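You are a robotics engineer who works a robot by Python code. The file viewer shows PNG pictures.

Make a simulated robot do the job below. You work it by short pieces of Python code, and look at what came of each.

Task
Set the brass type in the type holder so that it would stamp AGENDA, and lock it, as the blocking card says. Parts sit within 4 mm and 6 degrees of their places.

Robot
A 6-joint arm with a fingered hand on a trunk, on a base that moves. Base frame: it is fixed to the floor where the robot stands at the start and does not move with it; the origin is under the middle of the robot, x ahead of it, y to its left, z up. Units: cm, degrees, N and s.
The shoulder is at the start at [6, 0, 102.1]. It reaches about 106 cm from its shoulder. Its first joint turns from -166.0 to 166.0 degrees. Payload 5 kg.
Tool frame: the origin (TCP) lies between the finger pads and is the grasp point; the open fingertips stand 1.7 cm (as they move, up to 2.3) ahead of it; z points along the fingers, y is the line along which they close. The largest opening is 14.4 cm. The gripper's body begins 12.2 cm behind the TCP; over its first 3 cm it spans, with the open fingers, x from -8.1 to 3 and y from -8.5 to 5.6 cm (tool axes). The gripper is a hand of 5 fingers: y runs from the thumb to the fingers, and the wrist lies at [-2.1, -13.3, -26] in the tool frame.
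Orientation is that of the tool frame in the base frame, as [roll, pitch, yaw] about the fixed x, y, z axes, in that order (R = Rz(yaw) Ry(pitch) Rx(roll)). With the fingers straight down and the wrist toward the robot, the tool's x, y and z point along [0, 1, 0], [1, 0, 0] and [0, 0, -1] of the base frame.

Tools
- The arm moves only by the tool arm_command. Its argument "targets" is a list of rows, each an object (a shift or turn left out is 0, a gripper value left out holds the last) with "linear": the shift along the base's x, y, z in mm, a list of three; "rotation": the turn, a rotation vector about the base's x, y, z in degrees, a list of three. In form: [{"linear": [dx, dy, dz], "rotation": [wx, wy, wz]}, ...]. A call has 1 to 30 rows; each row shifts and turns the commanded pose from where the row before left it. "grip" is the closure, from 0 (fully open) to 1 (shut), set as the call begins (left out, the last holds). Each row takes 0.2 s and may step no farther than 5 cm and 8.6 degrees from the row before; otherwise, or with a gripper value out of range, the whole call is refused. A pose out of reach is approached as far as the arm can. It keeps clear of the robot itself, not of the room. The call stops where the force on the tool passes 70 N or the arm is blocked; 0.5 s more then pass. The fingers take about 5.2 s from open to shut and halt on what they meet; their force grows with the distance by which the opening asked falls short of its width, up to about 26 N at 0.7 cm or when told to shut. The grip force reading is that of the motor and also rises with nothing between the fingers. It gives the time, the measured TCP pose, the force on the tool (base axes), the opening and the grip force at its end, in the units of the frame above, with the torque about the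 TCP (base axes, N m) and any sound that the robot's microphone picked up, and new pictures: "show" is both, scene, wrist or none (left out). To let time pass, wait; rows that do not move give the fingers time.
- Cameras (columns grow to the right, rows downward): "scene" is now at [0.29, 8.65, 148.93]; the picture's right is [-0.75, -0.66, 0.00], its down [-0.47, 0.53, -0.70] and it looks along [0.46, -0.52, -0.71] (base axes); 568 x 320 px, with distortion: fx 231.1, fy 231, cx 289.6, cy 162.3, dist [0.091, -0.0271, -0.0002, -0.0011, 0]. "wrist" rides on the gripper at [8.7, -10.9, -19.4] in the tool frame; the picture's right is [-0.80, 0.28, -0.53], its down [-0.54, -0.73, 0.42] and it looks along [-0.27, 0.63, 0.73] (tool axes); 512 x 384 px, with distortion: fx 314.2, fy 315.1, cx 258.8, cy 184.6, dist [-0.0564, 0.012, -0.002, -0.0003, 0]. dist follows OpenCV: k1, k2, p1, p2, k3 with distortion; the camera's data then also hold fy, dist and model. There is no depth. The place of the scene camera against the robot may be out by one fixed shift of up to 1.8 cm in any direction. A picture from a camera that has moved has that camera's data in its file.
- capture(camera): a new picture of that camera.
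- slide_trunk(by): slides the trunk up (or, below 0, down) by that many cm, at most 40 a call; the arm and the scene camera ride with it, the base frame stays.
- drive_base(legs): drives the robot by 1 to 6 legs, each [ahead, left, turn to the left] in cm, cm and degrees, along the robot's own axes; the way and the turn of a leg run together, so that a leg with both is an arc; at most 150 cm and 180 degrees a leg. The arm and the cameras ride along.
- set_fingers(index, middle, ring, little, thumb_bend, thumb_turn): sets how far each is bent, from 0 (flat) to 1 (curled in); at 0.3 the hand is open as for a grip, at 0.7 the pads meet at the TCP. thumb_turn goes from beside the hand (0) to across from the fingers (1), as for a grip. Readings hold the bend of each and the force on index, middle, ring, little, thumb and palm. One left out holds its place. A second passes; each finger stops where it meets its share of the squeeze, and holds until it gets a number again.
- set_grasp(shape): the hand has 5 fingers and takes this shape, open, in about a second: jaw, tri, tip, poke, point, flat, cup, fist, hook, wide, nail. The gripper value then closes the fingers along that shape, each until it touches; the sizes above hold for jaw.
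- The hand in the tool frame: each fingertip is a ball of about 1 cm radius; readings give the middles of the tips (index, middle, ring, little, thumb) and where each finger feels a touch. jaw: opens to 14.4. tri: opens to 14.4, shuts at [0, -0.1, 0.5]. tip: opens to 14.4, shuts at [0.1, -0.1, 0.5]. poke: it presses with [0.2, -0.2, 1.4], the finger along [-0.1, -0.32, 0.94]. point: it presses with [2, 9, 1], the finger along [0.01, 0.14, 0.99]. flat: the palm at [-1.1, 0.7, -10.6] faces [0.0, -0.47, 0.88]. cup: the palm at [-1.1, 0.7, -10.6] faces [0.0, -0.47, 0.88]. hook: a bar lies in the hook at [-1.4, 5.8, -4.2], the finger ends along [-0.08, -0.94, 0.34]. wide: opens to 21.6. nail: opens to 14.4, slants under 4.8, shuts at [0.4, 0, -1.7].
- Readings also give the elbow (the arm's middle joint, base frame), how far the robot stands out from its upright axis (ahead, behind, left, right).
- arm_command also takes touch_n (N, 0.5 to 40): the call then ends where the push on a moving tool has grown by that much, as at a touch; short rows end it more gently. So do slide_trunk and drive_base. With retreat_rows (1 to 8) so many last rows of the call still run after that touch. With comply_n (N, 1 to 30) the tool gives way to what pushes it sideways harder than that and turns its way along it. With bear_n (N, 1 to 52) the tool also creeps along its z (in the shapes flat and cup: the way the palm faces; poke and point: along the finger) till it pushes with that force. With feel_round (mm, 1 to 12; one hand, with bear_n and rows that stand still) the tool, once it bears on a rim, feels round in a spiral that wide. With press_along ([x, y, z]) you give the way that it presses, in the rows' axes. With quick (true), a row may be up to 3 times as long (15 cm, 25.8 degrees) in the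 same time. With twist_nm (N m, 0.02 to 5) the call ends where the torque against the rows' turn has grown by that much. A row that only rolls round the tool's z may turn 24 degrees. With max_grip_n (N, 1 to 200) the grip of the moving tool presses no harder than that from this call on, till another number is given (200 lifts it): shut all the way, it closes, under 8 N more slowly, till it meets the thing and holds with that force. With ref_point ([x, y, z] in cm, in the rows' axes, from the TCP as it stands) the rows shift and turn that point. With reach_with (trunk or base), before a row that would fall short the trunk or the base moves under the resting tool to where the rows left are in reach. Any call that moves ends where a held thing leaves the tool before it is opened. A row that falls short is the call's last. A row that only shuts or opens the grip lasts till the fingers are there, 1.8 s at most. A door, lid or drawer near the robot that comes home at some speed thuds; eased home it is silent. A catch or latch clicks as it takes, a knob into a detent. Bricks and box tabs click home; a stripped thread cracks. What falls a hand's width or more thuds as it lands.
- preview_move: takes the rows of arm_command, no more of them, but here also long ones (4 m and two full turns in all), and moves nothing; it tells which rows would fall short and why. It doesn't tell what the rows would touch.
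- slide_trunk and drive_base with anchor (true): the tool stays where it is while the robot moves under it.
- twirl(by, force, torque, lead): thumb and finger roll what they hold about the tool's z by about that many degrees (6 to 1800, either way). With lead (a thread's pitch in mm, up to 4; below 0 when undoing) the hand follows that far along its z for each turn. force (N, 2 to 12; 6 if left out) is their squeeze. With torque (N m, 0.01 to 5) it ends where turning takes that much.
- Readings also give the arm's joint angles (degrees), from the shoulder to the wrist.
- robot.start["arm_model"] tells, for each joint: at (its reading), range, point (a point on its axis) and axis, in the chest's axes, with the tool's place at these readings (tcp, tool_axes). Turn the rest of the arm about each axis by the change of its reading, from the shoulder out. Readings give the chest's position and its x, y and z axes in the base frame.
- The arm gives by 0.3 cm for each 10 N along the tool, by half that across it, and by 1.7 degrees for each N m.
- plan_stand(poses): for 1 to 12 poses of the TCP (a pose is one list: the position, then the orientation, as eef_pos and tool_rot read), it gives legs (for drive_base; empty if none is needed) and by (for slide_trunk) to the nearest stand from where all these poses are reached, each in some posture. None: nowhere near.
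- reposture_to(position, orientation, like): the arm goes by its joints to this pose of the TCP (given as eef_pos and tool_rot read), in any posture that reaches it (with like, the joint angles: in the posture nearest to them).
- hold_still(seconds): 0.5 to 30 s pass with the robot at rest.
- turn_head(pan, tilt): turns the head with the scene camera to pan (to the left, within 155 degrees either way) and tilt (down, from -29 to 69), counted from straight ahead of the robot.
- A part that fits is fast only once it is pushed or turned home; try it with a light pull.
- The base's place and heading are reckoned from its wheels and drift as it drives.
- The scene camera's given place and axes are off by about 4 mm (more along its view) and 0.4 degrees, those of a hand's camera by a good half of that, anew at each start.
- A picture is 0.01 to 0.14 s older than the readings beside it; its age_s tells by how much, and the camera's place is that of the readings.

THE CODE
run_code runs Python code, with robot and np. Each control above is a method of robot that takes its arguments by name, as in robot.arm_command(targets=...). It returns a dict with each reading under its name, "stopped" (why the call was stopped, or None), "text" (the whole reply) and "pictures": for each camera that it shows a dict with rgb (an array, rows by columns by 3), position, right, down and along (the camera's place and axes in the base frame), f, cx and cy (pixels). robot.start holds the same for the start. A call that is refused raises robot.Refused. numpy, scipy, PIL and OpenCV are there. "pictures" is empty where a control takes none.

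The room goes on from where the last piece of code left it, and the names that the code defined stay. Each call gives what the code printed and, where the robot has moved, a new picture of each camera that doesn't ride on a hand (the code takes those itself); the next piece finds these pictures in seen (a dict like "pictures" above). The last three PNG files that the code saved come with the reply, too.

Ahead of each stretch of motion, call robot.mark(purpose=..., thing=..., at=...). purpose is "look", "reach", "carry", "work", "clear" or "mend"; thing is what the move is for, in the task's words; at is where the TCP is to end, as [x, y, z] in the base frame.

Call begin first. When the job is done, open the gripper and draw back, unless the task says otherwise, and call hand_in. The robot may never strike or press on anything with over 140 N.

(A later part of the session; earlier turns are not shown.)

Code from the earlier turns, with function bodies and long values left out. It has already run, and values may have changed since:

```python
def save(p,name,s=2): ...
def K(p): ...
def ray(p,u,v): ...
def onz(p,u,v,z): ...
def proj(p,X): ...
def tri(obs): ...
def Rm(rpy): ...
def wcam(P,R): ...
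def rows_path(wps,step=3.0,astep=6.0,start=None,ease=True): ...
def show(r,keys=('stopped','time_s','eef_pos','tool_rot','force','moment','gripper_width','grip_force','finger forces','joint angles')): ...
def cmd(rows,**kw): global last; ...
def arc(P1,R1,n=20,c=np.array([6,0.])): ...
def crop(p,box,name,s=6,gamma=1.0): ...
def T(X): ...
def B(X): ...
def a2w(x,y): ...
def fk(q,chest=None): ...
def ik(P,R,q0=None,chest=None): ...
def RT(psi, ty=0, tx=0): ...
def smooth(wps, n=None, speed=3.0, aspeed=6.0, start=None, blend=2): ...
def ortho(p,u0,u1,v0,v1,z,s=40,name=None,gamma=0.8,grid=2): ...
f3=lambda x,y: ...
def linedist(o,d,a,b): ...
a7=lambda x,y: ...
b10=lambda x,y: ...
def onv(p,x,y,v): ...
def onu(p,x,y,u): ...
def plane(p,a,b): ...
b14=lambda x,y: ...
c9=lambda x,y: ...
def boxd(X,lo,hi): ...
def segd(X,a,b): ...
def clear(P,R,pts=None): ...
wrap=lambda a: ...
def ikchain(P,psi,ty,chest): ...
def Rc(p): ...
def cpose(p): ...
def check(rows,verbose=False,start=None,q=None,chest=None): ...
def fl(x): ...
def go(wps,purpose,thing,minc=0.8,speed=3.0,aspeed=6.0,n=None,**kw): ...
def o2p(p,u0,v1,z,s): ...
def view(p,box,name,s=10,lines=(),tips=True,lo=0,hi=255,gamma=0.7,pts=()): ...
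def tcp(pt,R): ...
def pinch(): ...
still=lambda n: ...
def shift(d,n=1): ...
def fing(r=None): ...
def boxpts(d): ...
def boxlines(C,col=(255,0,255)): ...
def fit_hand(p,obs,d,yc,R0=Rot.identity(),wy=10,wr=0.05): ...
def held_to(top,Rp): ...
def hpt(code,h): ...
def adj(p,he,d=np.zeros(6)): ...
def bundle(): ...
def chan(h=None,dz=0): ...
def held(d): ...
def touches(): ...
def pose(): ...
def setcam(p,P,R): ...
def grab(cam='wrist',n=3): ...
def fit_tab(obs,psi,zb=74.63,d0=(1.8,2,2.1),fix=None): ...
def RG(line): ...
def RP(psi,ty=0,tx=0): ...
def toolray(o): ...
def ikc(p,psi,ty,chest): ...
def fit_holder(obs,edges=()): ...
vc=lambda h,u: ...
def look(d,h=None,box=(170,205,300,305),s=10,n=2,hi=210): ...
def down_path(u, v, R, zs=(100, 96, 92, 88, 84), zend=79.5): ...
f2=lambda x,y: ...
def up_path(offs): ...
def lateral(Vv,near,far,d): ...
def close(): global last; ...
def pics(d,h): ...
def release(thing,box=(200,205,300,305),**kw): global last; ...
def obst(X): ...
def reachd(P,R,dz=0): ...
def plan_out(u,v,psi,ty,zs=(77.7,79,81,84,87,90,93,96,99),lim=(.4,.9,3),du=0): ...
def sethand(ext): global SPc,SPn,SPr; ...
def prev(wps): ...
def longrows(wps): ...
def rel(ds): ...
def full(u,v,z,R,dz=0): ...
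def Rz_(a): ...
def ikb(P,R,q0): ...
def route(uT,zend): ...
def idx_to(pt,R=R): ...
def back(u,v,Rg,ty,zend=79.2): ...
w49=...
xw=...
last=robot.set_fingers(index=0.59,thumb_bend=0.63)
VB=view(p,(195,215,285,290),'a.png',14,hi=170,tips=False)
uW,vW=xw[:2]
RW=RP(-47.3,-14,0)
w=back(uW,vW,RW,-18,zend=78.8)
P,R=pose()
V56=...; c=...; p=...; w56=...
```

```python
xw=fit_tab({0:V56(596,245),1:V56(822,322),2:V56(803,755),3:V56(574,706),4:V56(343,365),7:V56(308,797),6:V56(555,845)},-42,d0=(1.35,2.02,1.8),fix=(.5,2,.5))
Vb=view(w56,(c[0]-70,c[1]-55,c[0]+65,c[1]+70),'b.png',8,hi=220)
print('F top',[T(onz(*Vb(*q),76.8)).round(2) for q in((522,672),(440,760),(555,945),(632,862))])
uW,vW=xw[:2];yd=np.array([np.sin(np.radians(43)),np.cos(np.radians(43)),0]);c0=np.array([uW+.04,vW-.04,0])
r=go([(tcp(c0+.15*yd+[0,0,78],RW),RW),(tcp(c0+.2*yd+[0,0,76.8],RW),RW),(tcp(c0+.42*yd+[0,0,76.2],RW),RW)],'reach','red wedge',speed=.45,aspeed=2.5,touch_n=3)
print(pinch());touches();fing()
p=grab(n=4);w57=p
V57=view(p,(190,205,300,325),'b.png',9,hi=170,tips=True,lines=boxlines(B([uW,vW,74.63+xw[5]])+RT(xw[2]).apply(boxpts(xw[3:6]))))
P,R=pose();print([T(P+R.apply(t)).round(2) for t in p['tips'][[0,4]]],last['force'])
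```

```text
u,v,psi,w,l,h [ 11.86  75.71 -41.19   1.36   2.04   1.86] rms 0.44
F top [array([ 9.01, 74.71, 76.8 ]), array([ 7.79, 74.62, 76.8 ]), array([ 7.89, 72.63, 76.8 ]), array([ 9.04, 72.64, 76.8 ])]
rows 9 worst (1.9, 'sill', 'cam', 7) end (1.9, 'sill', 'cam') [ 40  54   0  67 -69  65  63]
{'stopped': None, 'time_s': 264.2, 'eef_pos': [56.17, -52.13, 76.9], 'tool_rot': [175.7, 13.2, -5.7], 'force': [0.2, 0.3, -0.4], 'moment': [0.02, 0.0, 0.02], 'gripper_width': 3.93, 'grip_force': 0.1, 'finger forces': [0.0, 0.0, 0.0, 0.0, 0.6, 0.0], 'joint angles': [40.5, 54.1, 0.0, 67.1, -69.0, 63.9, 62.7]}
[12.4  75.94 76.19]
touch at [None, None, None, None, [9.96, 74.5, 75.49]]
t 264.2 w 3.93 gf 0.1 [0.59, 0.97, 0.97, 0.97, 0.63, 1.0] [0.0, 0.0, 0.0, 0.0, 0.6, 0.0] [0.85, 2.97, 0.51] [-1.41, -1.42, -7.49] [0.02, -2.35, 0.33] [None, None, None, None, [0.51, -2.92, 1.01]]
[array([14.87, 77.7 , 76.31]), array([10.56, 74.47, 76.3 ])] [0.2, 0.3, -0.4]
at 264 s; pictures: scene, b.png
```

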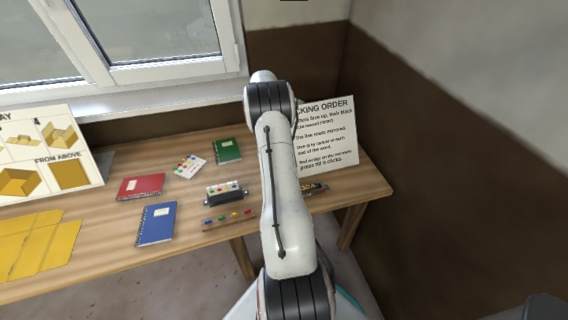

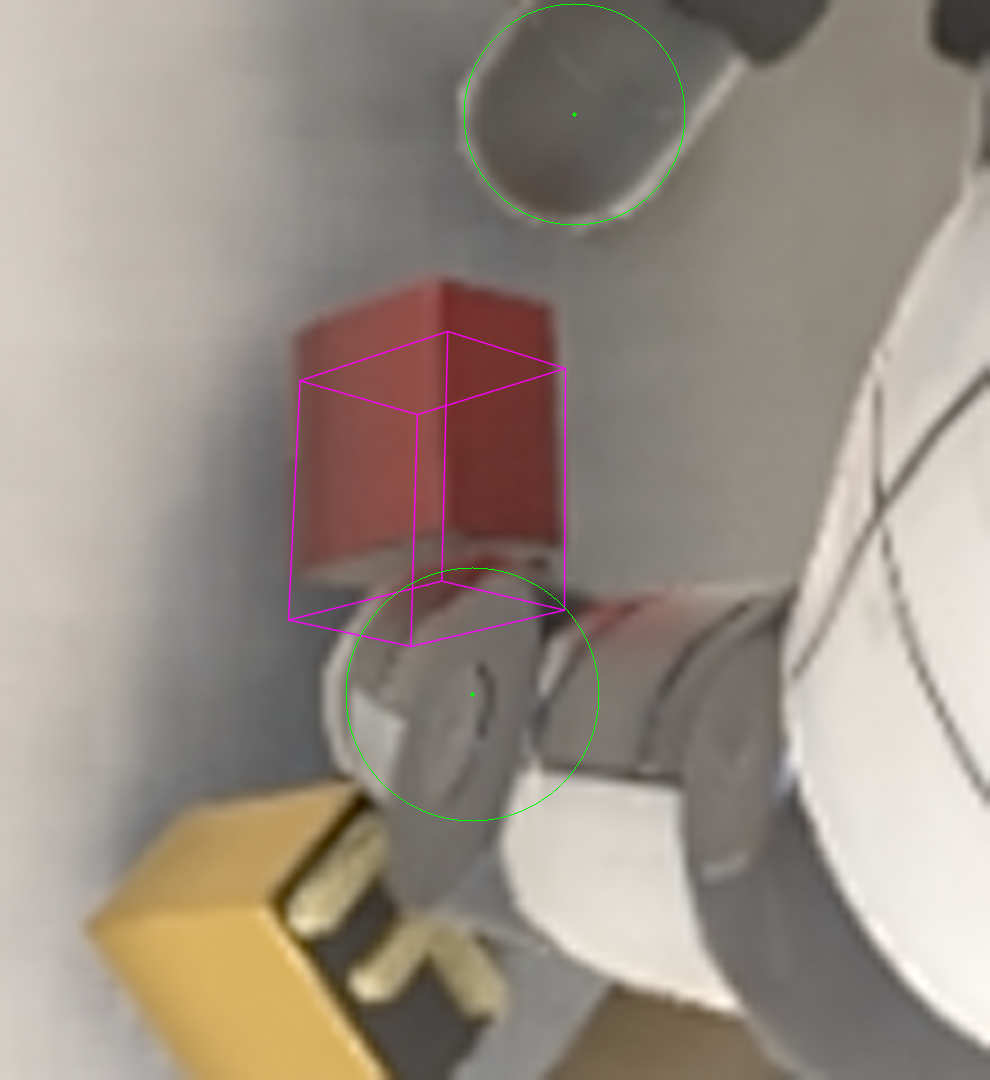

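```python
close()
p=grab(n=6);w58=p
V58=view(p,(205,220,285,290),'b.png',14,hi=150,tips=False)
Vb=view(p,(190,205,300,335),'a.png',8,hi=170,tips=False)
print(pinch(),last['force'])
```

```text
t 265.7 w 1.01 gf 0.5 [0.72, 0.97, 0.97, 0.97, 0.66, 1.0] [0.0, 0.0, 0.1, 0.1, 0.4, 0.0] [0.82, 0.58, 0.24] [-1.41, -1.42, -7.49] [-0.03, -1.8, 0.43] [None, None, None, None, [0.52, -2.3, 1.77]]
t 266.4 w 0.47 gf 1.7 [0.73, 0.97, 0.97, 0.97, 0.67, 1.0] [0.0, 0.2, 0.0, 0.0, 2.1, 0.0] [0.75, 0.04, 0.08] [-1.41, -1.42, -7.49] [0.0, -1.69, 0.37] [None, None, None, None, [0.49, -1.68, 1.29]]
touch at [None, None, None, None, [11.03, 75.1, 75.27]]
[12.32 76.   76.15] [-0.6, 0.8, 2.0]
at 266 s; pictures: scene, b.png, a.png
```

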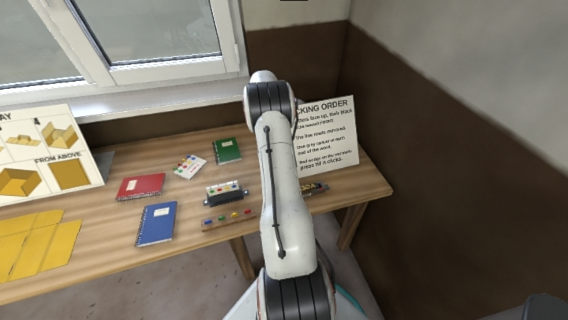

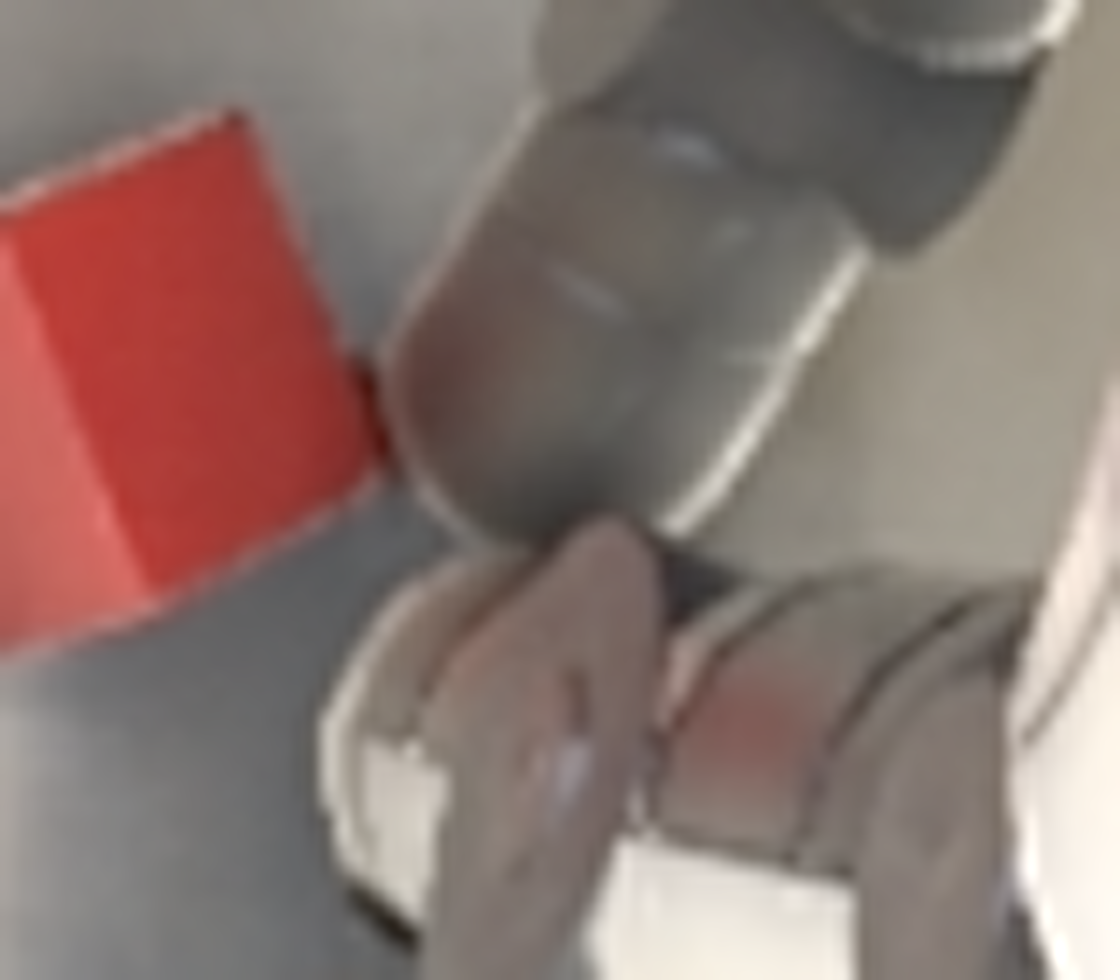

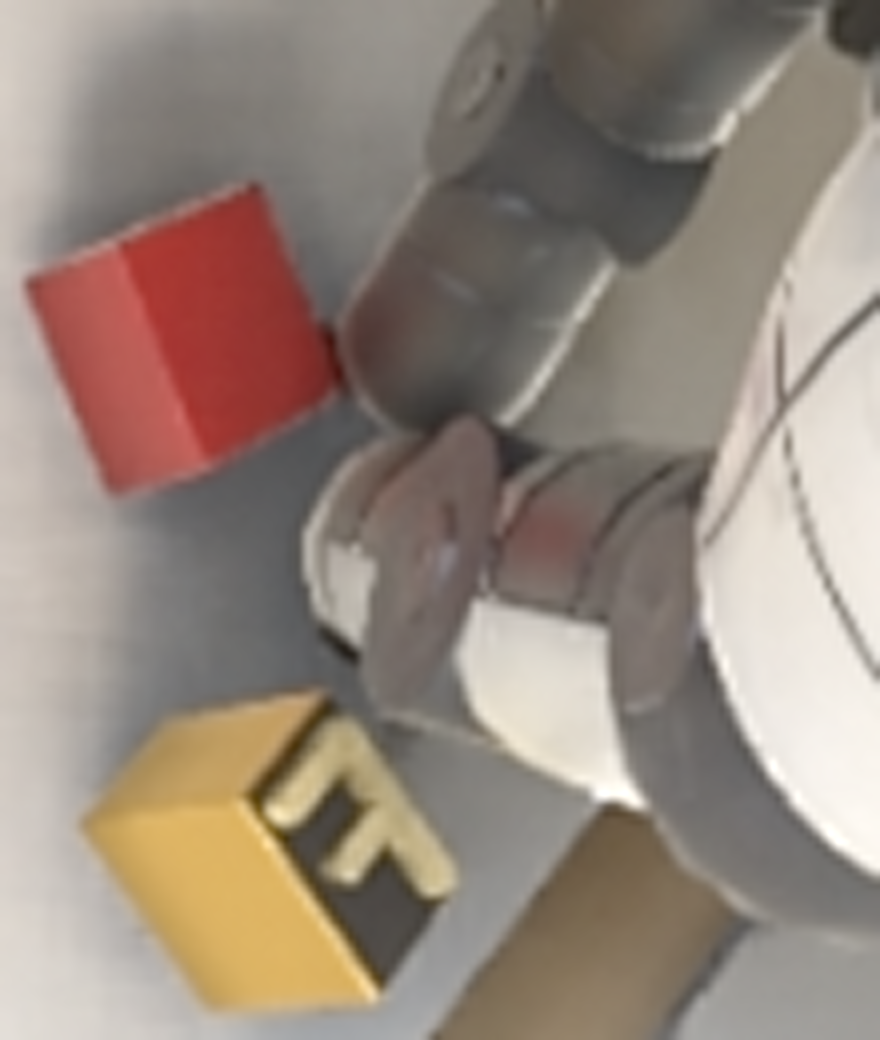

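```python
V58=view(w58,(185,220,245,275),'a.png',20,hi=170,tips=False)
for z in (76.0,76.45):
    print(z,[T(onz(*Vb(*q),z)).round(2)[:2].tolist() for q in((118,238),(260,178),(338,395),(210,465))])
print([T(onz(*Vb(*q),74.63)).round(2)[:2].tolist() for q in((22,280),(112,497))])
xw2=fit_tab({0:Vb(118,238),1:Vb(260,178),2:Vb(342,395),3:Vb(210,465),4:Vb(22,280),7:Vb(112,497)},-10,d0=(1.6,2.02,1.6),fix=(.1,.1,.1))
view(w58,(185,220,245,275),'b.png',20,hi=170,tips=False,lines=boxlines(B([xw2[0],xw2[1],74.63+xw2[5]])+RT(xw2[2]).apply(boxpts(xw2[3:6]))))
print(last['text'])
```

```text
76.0 [[9.74, 78.81], [11.53, 78.54], [11.12, 76.5], [9.45, 76.74]]
76.45 [[9.37, 78.87], [11.11, 78.61], [10.71, 76.62], [9.09, 76.86]]
[[9.7, 78.78], [9.43, 76.72]]
u,v,psi,w,l,h [10.44 77.64 -8.3   1.77  2.08  1.4 ] rms 0.2
time_s: 266.4
eef_pos: [56.32, -52.09, 76.84]
tool_rot: [175.9, 13.2, -5.6]
force: [-0.6, 0.8, 2.0]
mean force: [-0.01, -0.16, 1.0]
moment: [0.02, 0.0, -0.03]
gripper_width: 0.47
grip_force: 1.7
shape: fingers
bend: [0.73, 0.97, 0.97, 0.97, 0.67, 1.0]
finger forces: [0.0, 0.2, 0.0, 0.0, 2.1, 0.0]
fingertips: [[0.75, 0.04, 0.08], [-1.41, -1.42, -7.49], [-3.56, -1.75, -8.23], [-4.98, -1.7, -8.9], [0.0, -1.69, 0.37]]
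touch: [-, -, -, -, [0.49, -1.68, 1.29]]
joint angles: [40.4, 54.1, 0.0, 67.1, -69.0, 63.9, 62.7]
elbow: [33.2, -13.47, 119.93]
trunk travel left (down, up): [-43.0, 16.0]
robot x, y, heading: [3.68, 6.65, -0.1]
stands out: [69.0, 31.9, 31.9, 64.4]
chest position: [3.61, 7.0, 102.02]
chest axes: [[1.0, -0.0014, -0.0011], [0.0014, 1.0, 0.0011], [0.0011, -0.0011, 1.0]]
head pan, tilt: [-50.0, 47.9]
at 266 s; pictures: a.png, b.png
```

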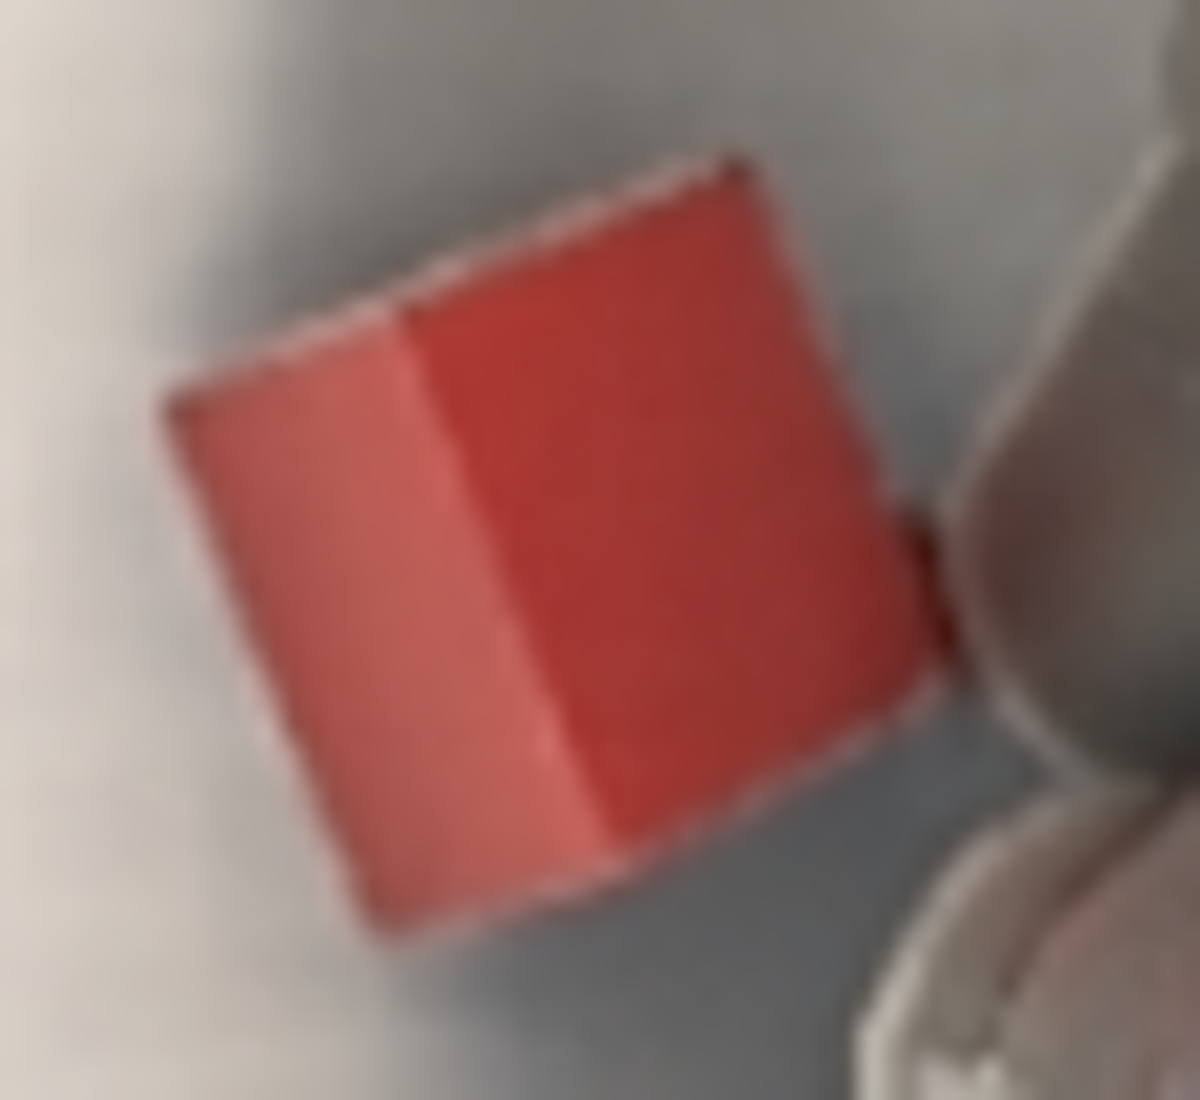

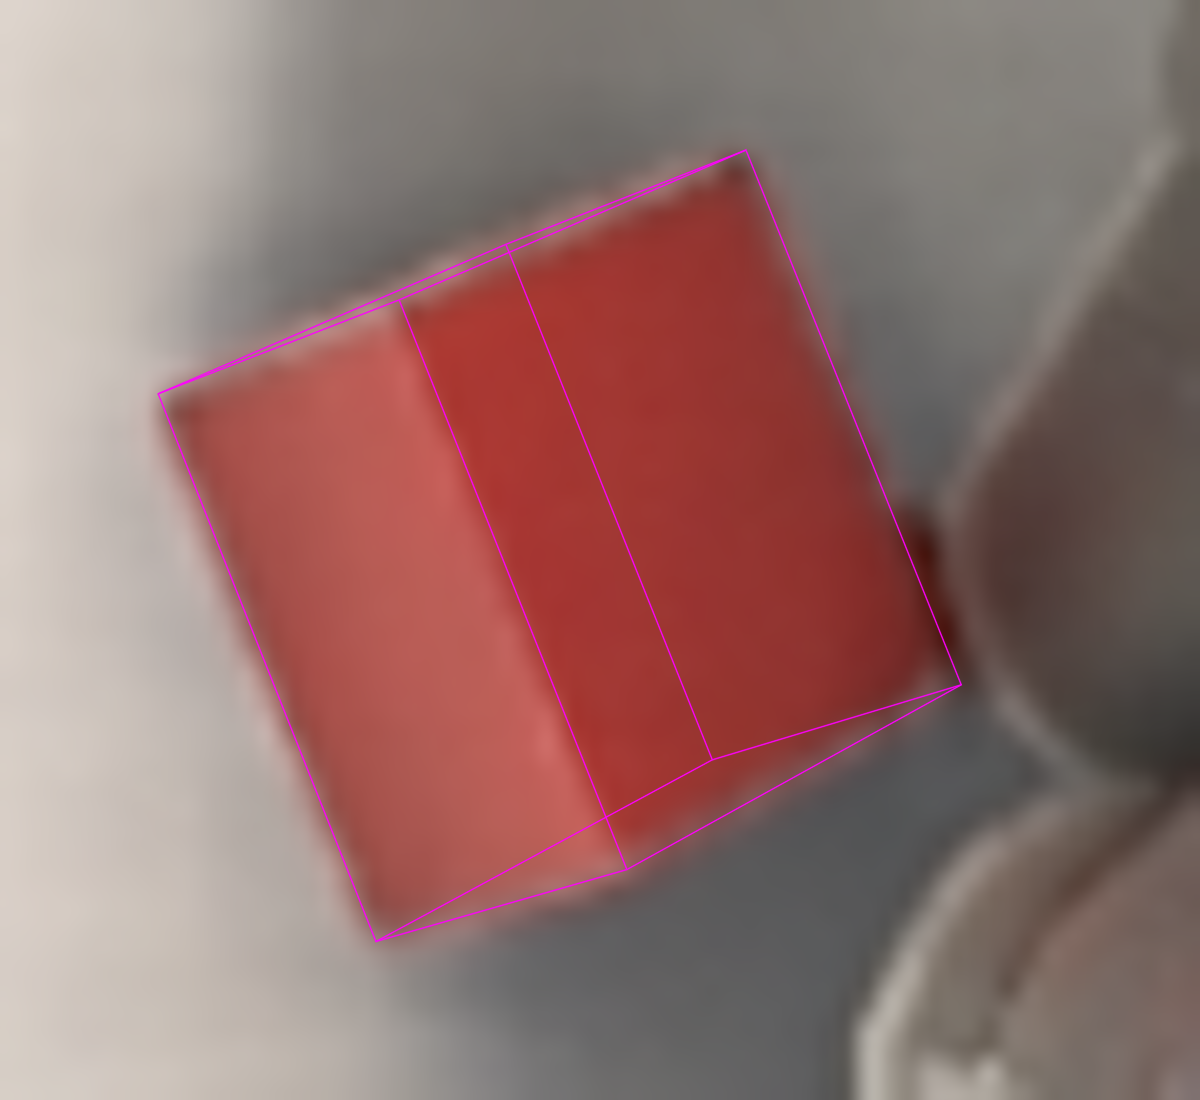

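```python
TT=np.array([0,-2.35,.38]);TI=np.array([.86,2.97,.5])
def th_to(pt,R): return (np.array(pt,float)-T(R.apply(TT)),R)
def fullp(w):
    P=B(w[0]);q,e=ikb(P,w[1],[35,58,0,55,-68,90,90.]);return clear(P,w[1],fk(q,None)[2]),round(float(e),1),int(q[3])
for psi in(-80,-88,-96):
    for ty,tx in((5,0),(9,0),(13,0),(17,0)):
        R=RP(psi,ty,tx)
        print(psi,ty,tx,[fullp(th_to(pt,R)) for pt in((8.4,78.7,76.25),(9.6,79.1,76.25),(11,76.8,77.3))],'idx dz',T(R.apply(TI-TT)).round(2),'nail',[T(R.apply(n_)).round(2).tolist() for n_ in((.55,-.5,1.36),(-.55,-.5,1.36))])
```

```text
-80 5 0 [((2.3, 'sill', 'cam'), 0.0, 54), ((2.3, 'wall', 'cam'), 0.0, 52), ((3.3, 'card', 'palm'), 0.0, 60)] idx dz [ 5.37  0.41 -0.1 ] nail [[-0.45, 0.71, -1.3], [-0.55, -0.39, -1.4]]
-80 9 0 [((3.0, 'sill', 'cam'), 0.0, 61), ((3.3, 'sill', 'cam'), 0.0, 59), ((2.3, 'card', 'flange'), 0.0, 66)] idx dz [ 5.37  0.42 -0.13] nail [[-0.47, 0.79, -1.25], [-0.56, -0.29, -1.41]]
-80 13 0 [((2.3, 'card', 'wrist'), 0.0, 67), ((2.6, 'card', 'wrist'), 0.0, 65), ((0.8, 'card', 'flange'), 0.0, 71)] idx dz [ 5.37  0.43 -0.17] nail [[-0.48, 0.88, -1.18], [-0.58, -0.19, -1.42]]
-80 17 0 [((0.7, 'card', 'wrist'), 0.0, 72), ((1.0, 'card', 'wrist'), 0.0, 70), ((-0.7, 'card', 'flange'), 0.0, 76)] idx dz [ 5.37  0.45 -0.2 ] nail [[-0.5, 0.96, -1.11], [-0.6, -0.09, -1.43]]
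-88 5 0 [((1.6, 'wall', 'cam'), 0.0, 47), ((1.2, 'wall', 'cam'), 0.0, 45), ((3.5, 'wall', 'cam'), 0.0, 54)] idx dz [ 5.38 -0.34 -0.1 ] nail [[-0.35, 0.76, -1.3], [-0.6, -0.31, -1.4]]
-88 9 0 [((3.1, 'wall', 'cam'), 0.0, 55), ((2.7, 'wall', 'cam'), 0.0, 53), ((3.0, 'card', 'palm'), 0.0, 61)] idx dz [ 5.38 -0.33 -0.13] nail [[-0.35, 0.85, -1.25], [-0.6, -0.21, -1.41]]
-88 13 0 [((3.5, 'card', 'wrist'), 0.0, 62), ((3.8, 'card', 'wrist'), 0.0, 60), ((1.8, 'card', 'flange'), 0.0, 67)] idx dz [ 5.38 -0.32 -0.17] nail [[-0.36, 0.94, -1.18], [-0.6, -0.11, -1.42]]
-88 17 0 [((1.8, 'card', 'wrist'), 0.0, 68), ((2.1, 'card', 'wrist'), 0.0, 66), ((0.3, 'card', 'flange'), 0.0, 72)] idx dz [ 5.38 -0.31 -0.2 ] nail [[-0.36, 1.02, -1.11], [-0.61, -0.01, -1.43]]
-96 5 0 [((0.7, 'wall', 'cam'), 0.0, 39), ((0.3, 'wall', 'cam'), 0.0, 35), ((2.6, 'wall', 'cam'), 0.0, 47)] idx dz [ 5.28 -1.08 -0.1 ] nail [[-0.24, 0.8, -1.3], [-0.63, -0.22, -1.4]]
-96 9 0 [((2.2, 'wall', 'cam'), 0.0, 48), ((1.8, 'wall', 'cam'), 0.0, 46), ((3.4, 'card', 'palm'), 0.0, 55)] idx dz [ 5.28 -1.07 -0.13] nail [[-0.23, 0.89, -1.25], [-0.62, -0.12, -1.41]]
-96 13 0 [((3.7, 'wall', 'cam'), 0.0, 56), ((3.3, 'wall', 'cam'), 0.0, 54), ((2.9, 'card', 'palm'), 0.0, 62)] idx dz [ 5.28 -1.06 -0.17] nail [[-0.22, 0.98, -1.18], [-0.61, -0.02, -1.42]]
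-96 17 0 [((3.1, 'card', 'wrist'), 0.0, 63), ((3.5, 'card', 'wrist'), 0.0, 61), ((1.5, 'card', 'flange'), 0.0, 68)] idx dz [ 5.28 -1.05 -0.2 ] nail [[-0.22, 1.06, -1.11], [-0.6, 0.07, -1.43]]
at 266 s; pictures: none, as the robot has not moved
```

```python
RM=RP(-90,9,-2)
P,R=pose()
w=[(T(P)+[0.1,0,3],R),th_to((9.3,77.3,80),RP(-68,0,-1)),th_to((8.3,78.7,79.3),RM),th_to((8.3,78.7,78.2),RM)]
r=go(w,'mend','red wedge',speed=1.5,aspeed=5,minc=1.5)
if r:
    last=robot.set_fingers(index=0.57,thumb_bend=0.63);fing()
p=grab(n=6);w59=p
DL=(1.8,2.05,1.38)
Cw=B([xw2[0],xw2[1],76.01])+RT(xw2[2]).apply(boxpts(DL))
c=proj(p,Cw).mean(0).astype(int)
V59=view(p,(c[0]-30,c[1]-30,c[0]+30,c[1]+30),'a.png',18,hi=170,tips=False)
view(p,(c[0]-75,c[1]-55,c[0]+75,c[1]+85),'b.png',7,lines=boxlines(Cw),hi=220)
```

```text
rows 15 worst (2.1, 'sill', 'cam', 0) end (2.8, 'wall', 'cam') [ 39  59   0  54 -65  83  95]
{'stopped': None, 'time_s': 269.8, 'eef_pos': [59.2, -51.83, 78.68], 'tool_rot': [179.4, -9.1, -48.6], 'force': [0.3, 0.0, -0.4], 'moment': [-0.01, 0.0, -0.03], 'gripper_width': 0.6, 'grip_force': 0.1, 'finger forces': [0.1, 0.1, 0.0, 0.0, 0.0, 0.0], 'joint angles': [38.8, 59.1, 0.0, 54.6, -65.6, 83.6, 94.7]}
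t 271.1 w 3.08 gf 0.1 [0.65, 0.97, 0.97, 0.97, 0.63, 1.0] [0.0, 0.0, 0.1, 0.0, 0.0, 0.1] [0.78, 2.12, 0.43] [-1.41, -1.42, -7.49] [0.02, -2.41, 0.36] None
at 271 s; pictures: scene, a.png, b.png
```

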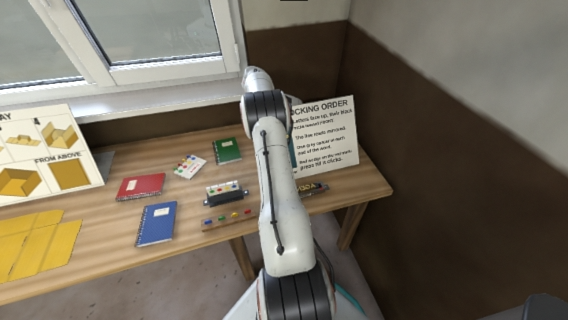

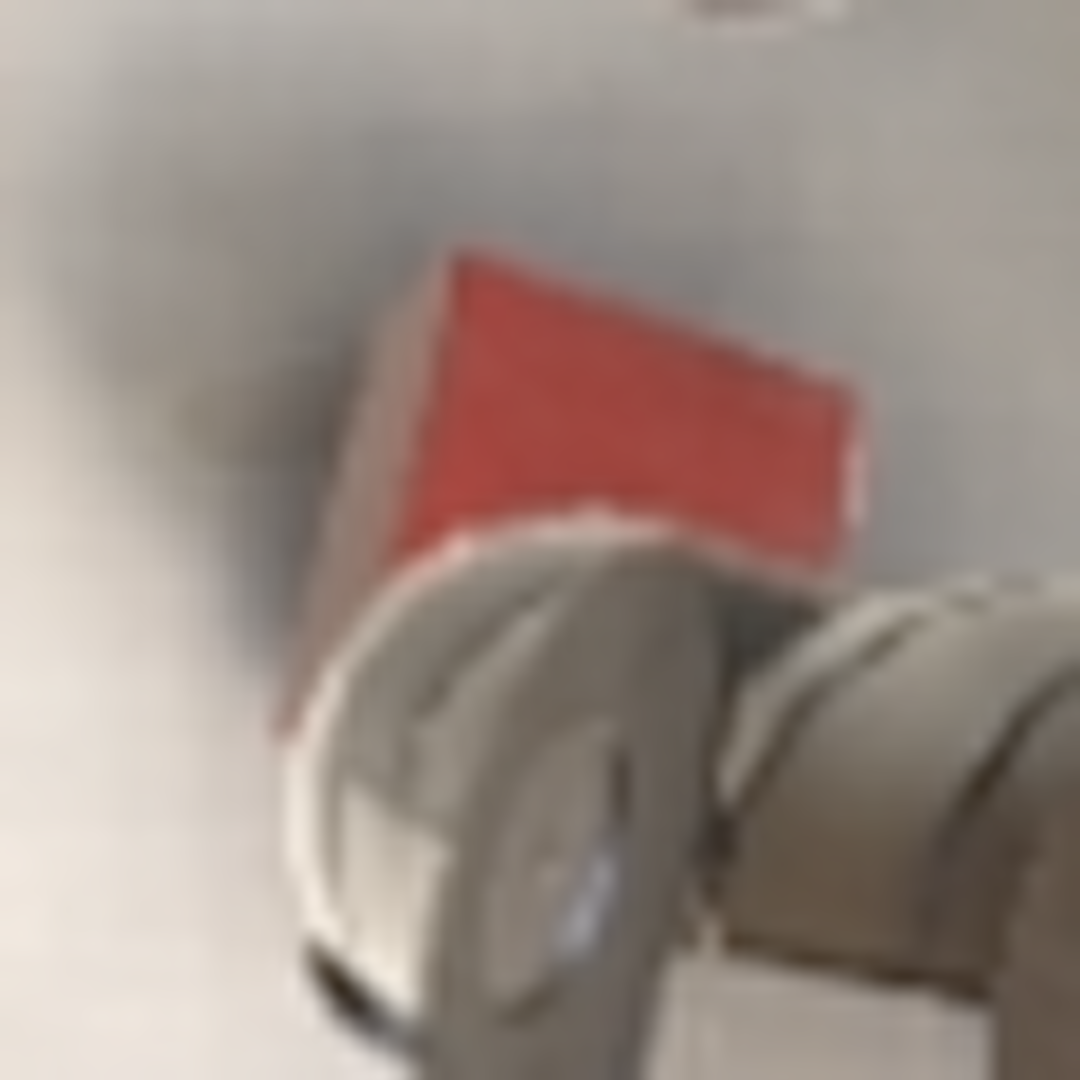

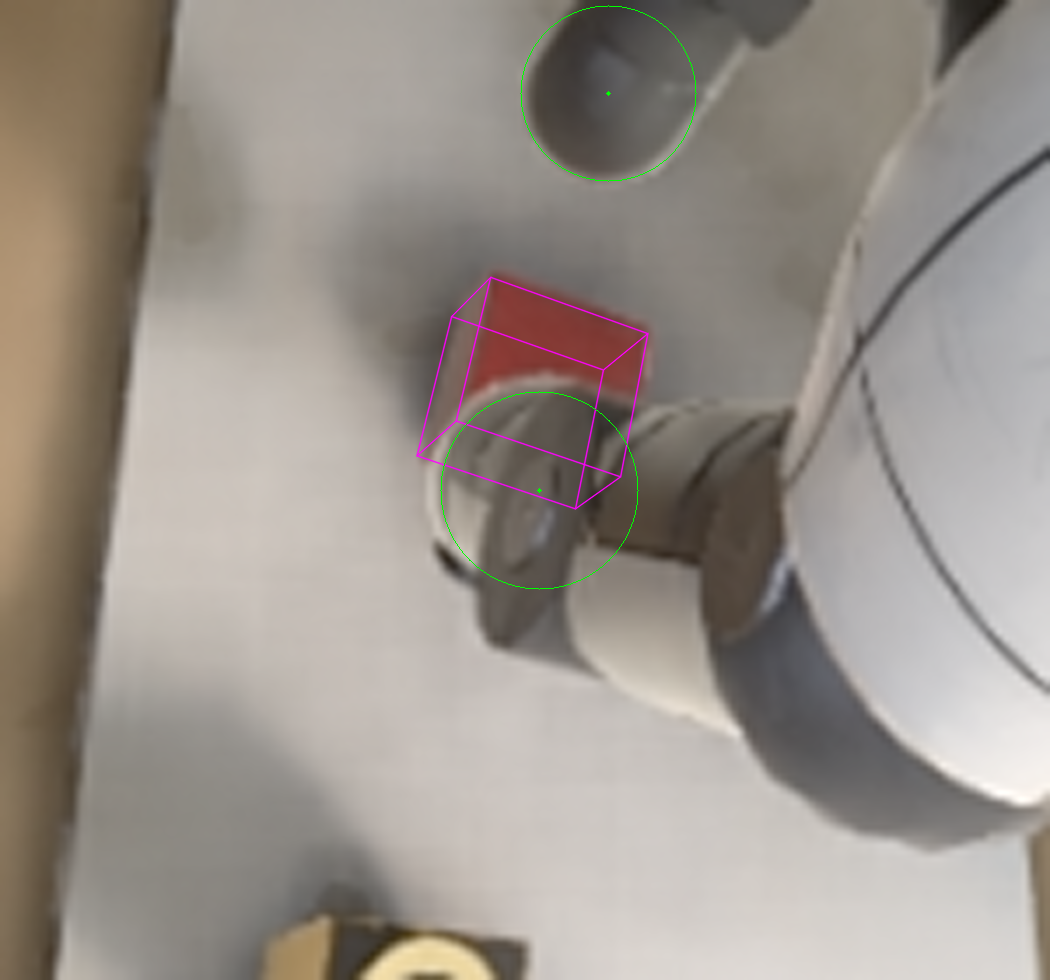

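```python
r=go([th_to((8.35,78.42,76.8),RM),th_to((8.45,78.42,76.3),RM),th_to((8.76,78.49,76.28),RM),th_to((9.58,78.72,76.28),RM)],'mend','red wedge',speed=.25,touch_n=3)
fing();touches()
p=grab(n=6);w60=p
P,R=pose();print([T(P+R.apply(t)).round(2) for t in p['tips'][[0,4]]],last['force'])
c=proj(p,Cw).mean(0).astype(int)
V60=view(p,(c[0]-35,c[1]-40,c[0]+35,c[1]+30),'a.png',15,hi=170,tips=True)
ortho(p,7,14,74,81,76.01,150,'b.png',gamma=.6,grid=1);O60=o2p(p,7,81,76.01,150)
```

```text
rows 15 worst (2.8, 'wall', 'cam', 0) end (2.8, 'wall', 'cam') [ 40  61   0  54 -65  81  95]
{'stopped': None, 'time_s': 274.4, 'eef_pos': [58.63, -52.87, 76.51], 'tool_rot': [179.8, -9.4, -48.6], 'force': [0.0, 0.5, 0.2], 'moment': [0.01, -0.02, -0.04], 'gripper_width': 4.49, 'grip_force': 0.4, 'finger forces': [0.1, 0.0, 0.0, 0.0, 0.3, 0.0], 'joint angles': [39.9, 60.9, 0.0, 54.3, -64.7, 80.7, 96.1]}
t 274.4 w 4.49 gf 0.4 [0.56, 0.97, 0.97, 0.97, 0.62, 1.0] [0.1, 0.0, 0.0, 0.0, 0.3, 0.0] [0.69, 3.44, 0.62] [-1.41, -1.42, -7.49] [0.02, -2.41, 0.36] None
touch at []
[array([15.39, 77.92, 76.03]), array([ 9.56, 78.78, 76.16])] [0.0, 0.5, 0.2]
at 274 s; pictures: scene, a.png, b.png
```

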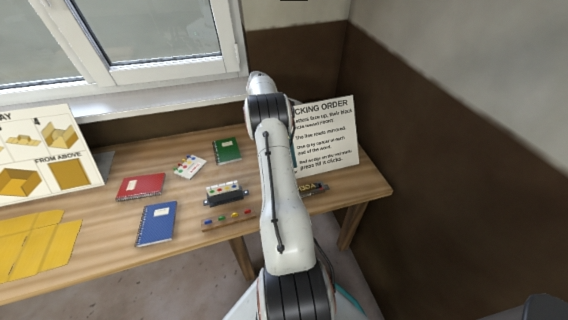

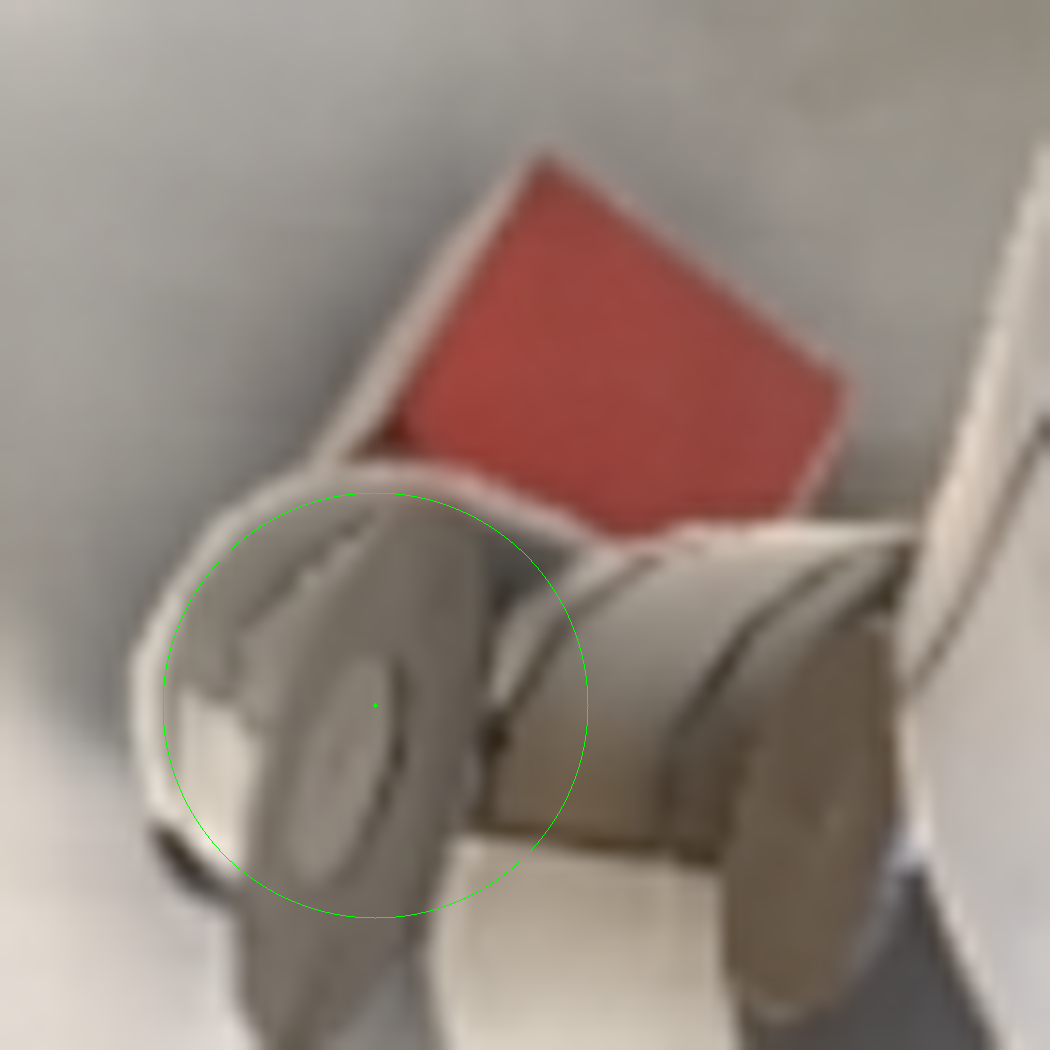

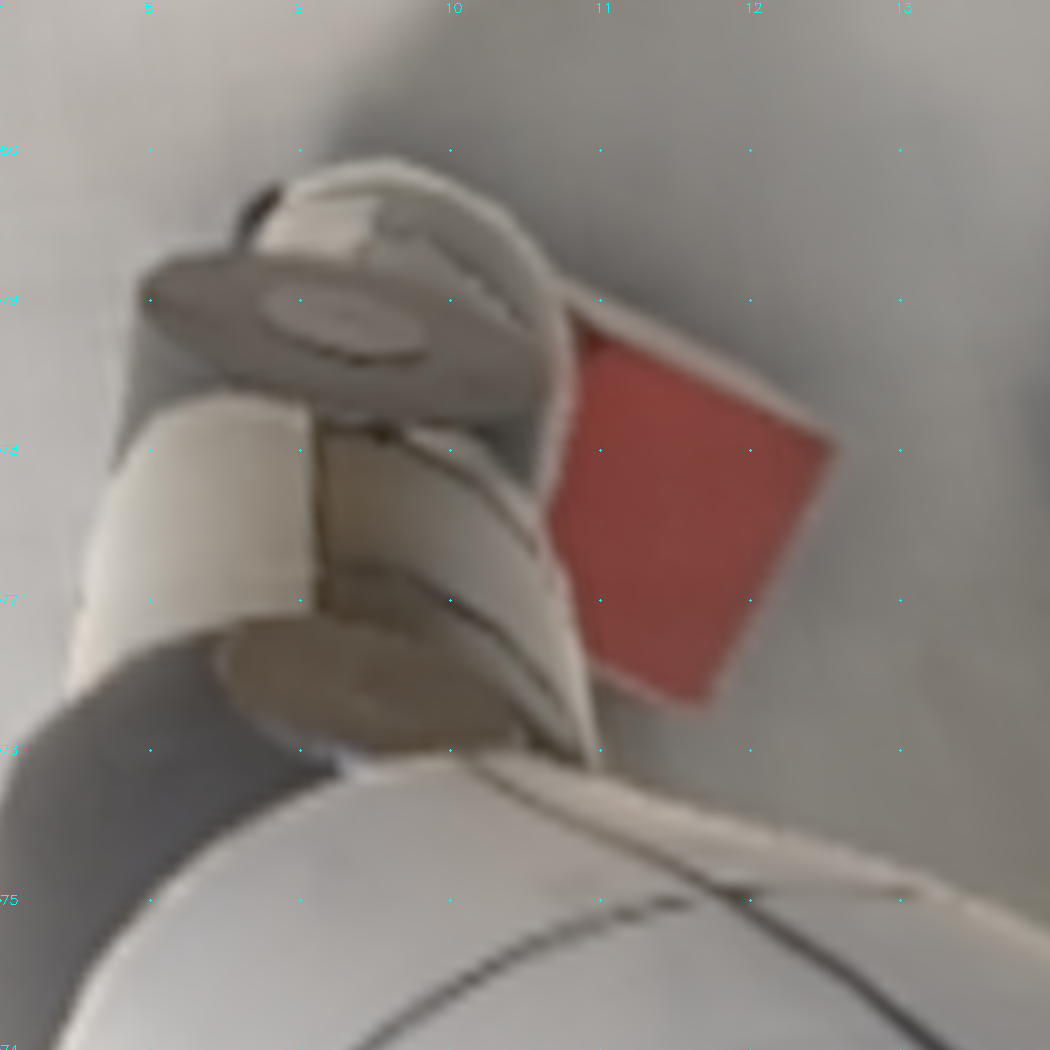

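```python
for (u_,v_,ps) in((13,76.7,-26),(13.3,76.3,-36)):
  for dp,tx in((-6,0),(-6,2),(-9,0),(-9,2)):
    print(ps,dp,tx,max([(min(full(u_,v_,z,RP(ps+dp,ty,tx))[0] for z in(76.25,79)),ty) for ty in(-14,-17,-20,-23,-26,-29,-32)]))
```

```text
-26 -6 0 ((0.9, 'card', 'wrist'), -26)
-26 -6 2 ((1.8, 'card', 'wrist'), -26)
-26 -9 0 ((1.5, 'card', 'fore'), -26)
-26 -9 2 ((2.3, 'card', 'wrist'), -23)
-36 -6 0 ((2.0, 'sill', 'cam'), -20)
-36 -6 2 ((2.3, 'card', 'wrist'), -14)
-36 -9 0 ((2.0, 'card', 'wrist'), -14)
-36 -9 2 ((1.8, 'sill', 'cam'), -14)
at 274 s; pictures: none, as the robot has not moved
```

```python
r=go([th_to((9.65,79.05,76.25),RM),th_to((10.25,79.1,76.25),RM),th_to((10.05,79.05,76.25),RM),th_to((9.8,78.72,76.25),RM)],'mend','red wedge',speed=.16,touch_n=3)
fing();touches()
p=grab(n=6);w61=p
P,R=pose();print([T(P+R.apply(t)).round(2) for t in p['tips'][[0,4]]],last['force'])
ortho(p,7,14,74,81,76.01,150,'b.png',gamma=.6,grid=1);O61=o2p(p,7,81,76.01,150)
```

```text
rows 12 worst (2.4, 'wall', 'cam', 3) end (2.8, 'wall', 'cam') [ 40  61   0  54 -65  81  95]
{'stopped': None, 'time_s': 277.3, 'eef_pos': [58.6, -53.03, 76.66], 'tool_rot': [179.7, -9.0, -48.1], 'force': [0.1, 0.5, -0.7], 'moment': [0.01, 0.0, 0.01], 'gripper_width': 4.49, 'grip_force': 0.0, 'finger forces': [0.0, 0.1, 0.1, 0.1, 0.0, 0.0], 'joint angles': [40.2, 60.8, 0.0, 54.0, -64.6, 80.9, 94.9]}
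t 277.3 w 4.49 gf 0.0 [0.56, 0.97, 0.97, 0.97, 0.62, 1.0] [0.0, 0.1, 0.1, 0.1, 0.0, 0.0] [0.69, 3.44, 0.62] [-1.41, -1.42, -7.49] [0.02, -2.41, 0.36] None
touch at []
[array([15.57, 77.98, 76.25]), array([ 9.73, 78.78, 76.38])] [0.1, 0.5, -0.7]
at 277 s; pictures: scene, b.png
```

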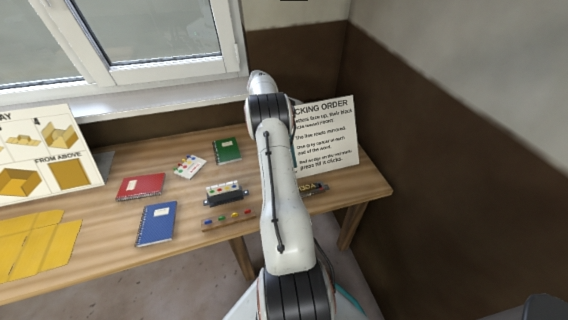

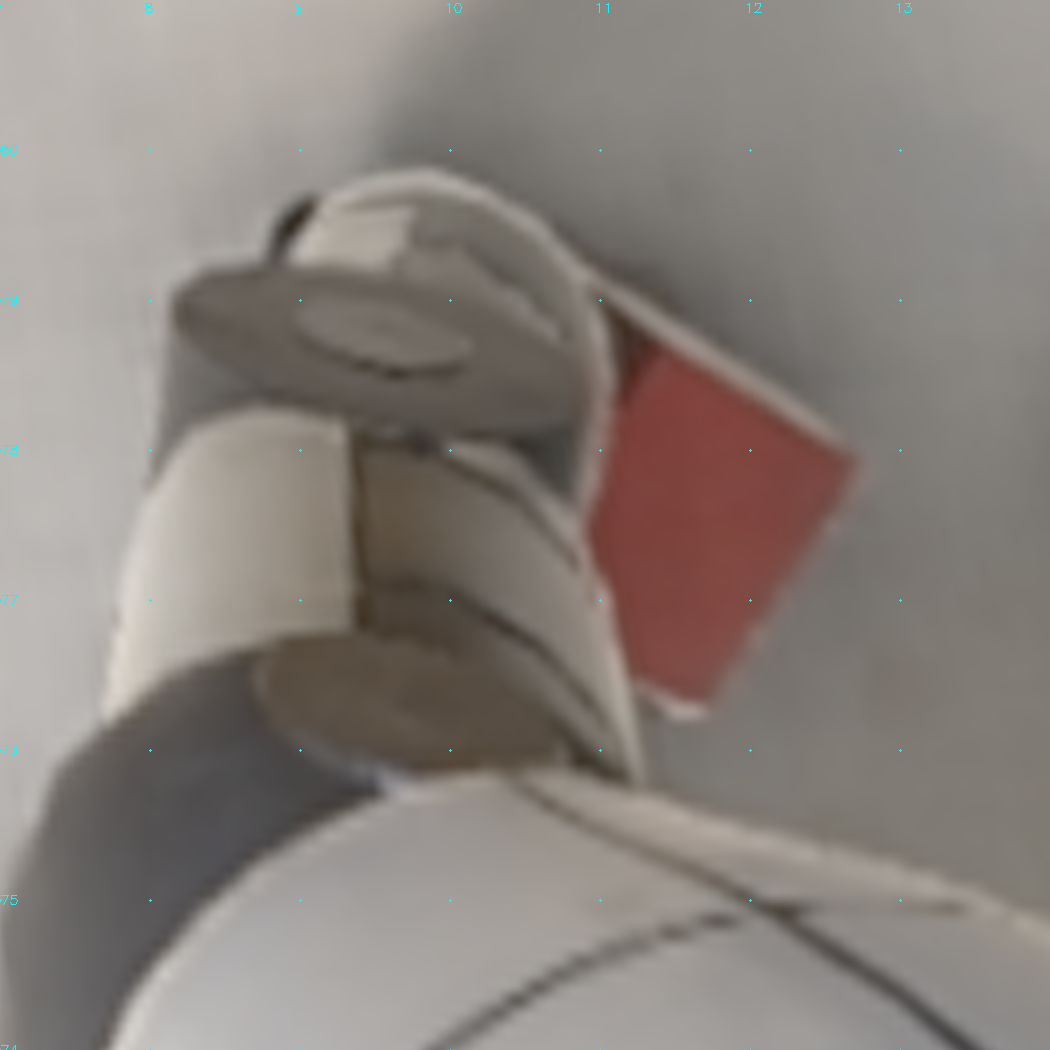

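```python
pv=np.array([12.22,77.04,74.63]);nn=np.array([.854,-.52,0])
arc=[(-2.95,1.6),(-2.65,1.62),(-2.25,1.98),(-1.77,2.28),(-1.28,2.49),(-.95,2.6),(-.7,2.68)]
r=go([th_to(pv+a*nn+[0,0,b],RM) for a,b in arc],'mend','red wedge',speed=.16,touch_n=4)
fing();touches()
print([l for l in last['text'].split('\n') if 'sound' in l.lower() or 'hear' in l.lower()])
p=grab(n=6);w62=p
P,R=pose();print([T(P+R.apply(t)).round(2) for t in p['tips'][[0,4]]],last['force'])
V62=view(p,(205,205,305,305),'a.png',11,hi=170,tips=True)
ortho(p,9,16,73,80,76.4,150,'b.png',gamma=.6,grid=1);O62=o2p(p,9,80,76.4,150)
```

```text
rows 20 worst (2.8, 'wall', 'cam', 0) end (3.7, 'card', 'palm') [ 42  58   0  58 -65  79  96]
{'stopped': None, 'time_s': 281.8, 'eef_pos': [56.33, -53.83, 77.7], 'tool_rot': [179.3, -9.4, -48.6], 'force': [-0.3, 0.0, 0.5], 'moment': [0.02, 0.05, 0.01], 'gripper_width': 4.61, 'grip_force': 0.5, 'finger forces': [0.1, 0.0, 0.0, 0.0, 0.6, 0.1], 'joint angles': [41.6, 57.8, 0.0, 58.4, -65.1, 78.9, 96.4]}
t 281.8 w 4.61 gf 0.5 [0.56, 0.97, 0.97, 0.97, 0.62, 1.0] [0.1, 0.0, 0.0, 0.0, 0.6, 0.1] [0.69, 3.44, 0.62] [-1.41, -1.42, -7.49] [-0.14, -2.5, 0.4] [None, None, None, None, [-0.4, -1.76, 1.13]]
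touch at [None, None, None, None, [12.17, 76.92, 76.47]]
[]
[array([17.44, 76.51, 77.21]), array([11.49, 77.25, 77.22])] [-0.3, 0.0, 0.5]
at 282 s; pictures: scene, a.png, b.png
```

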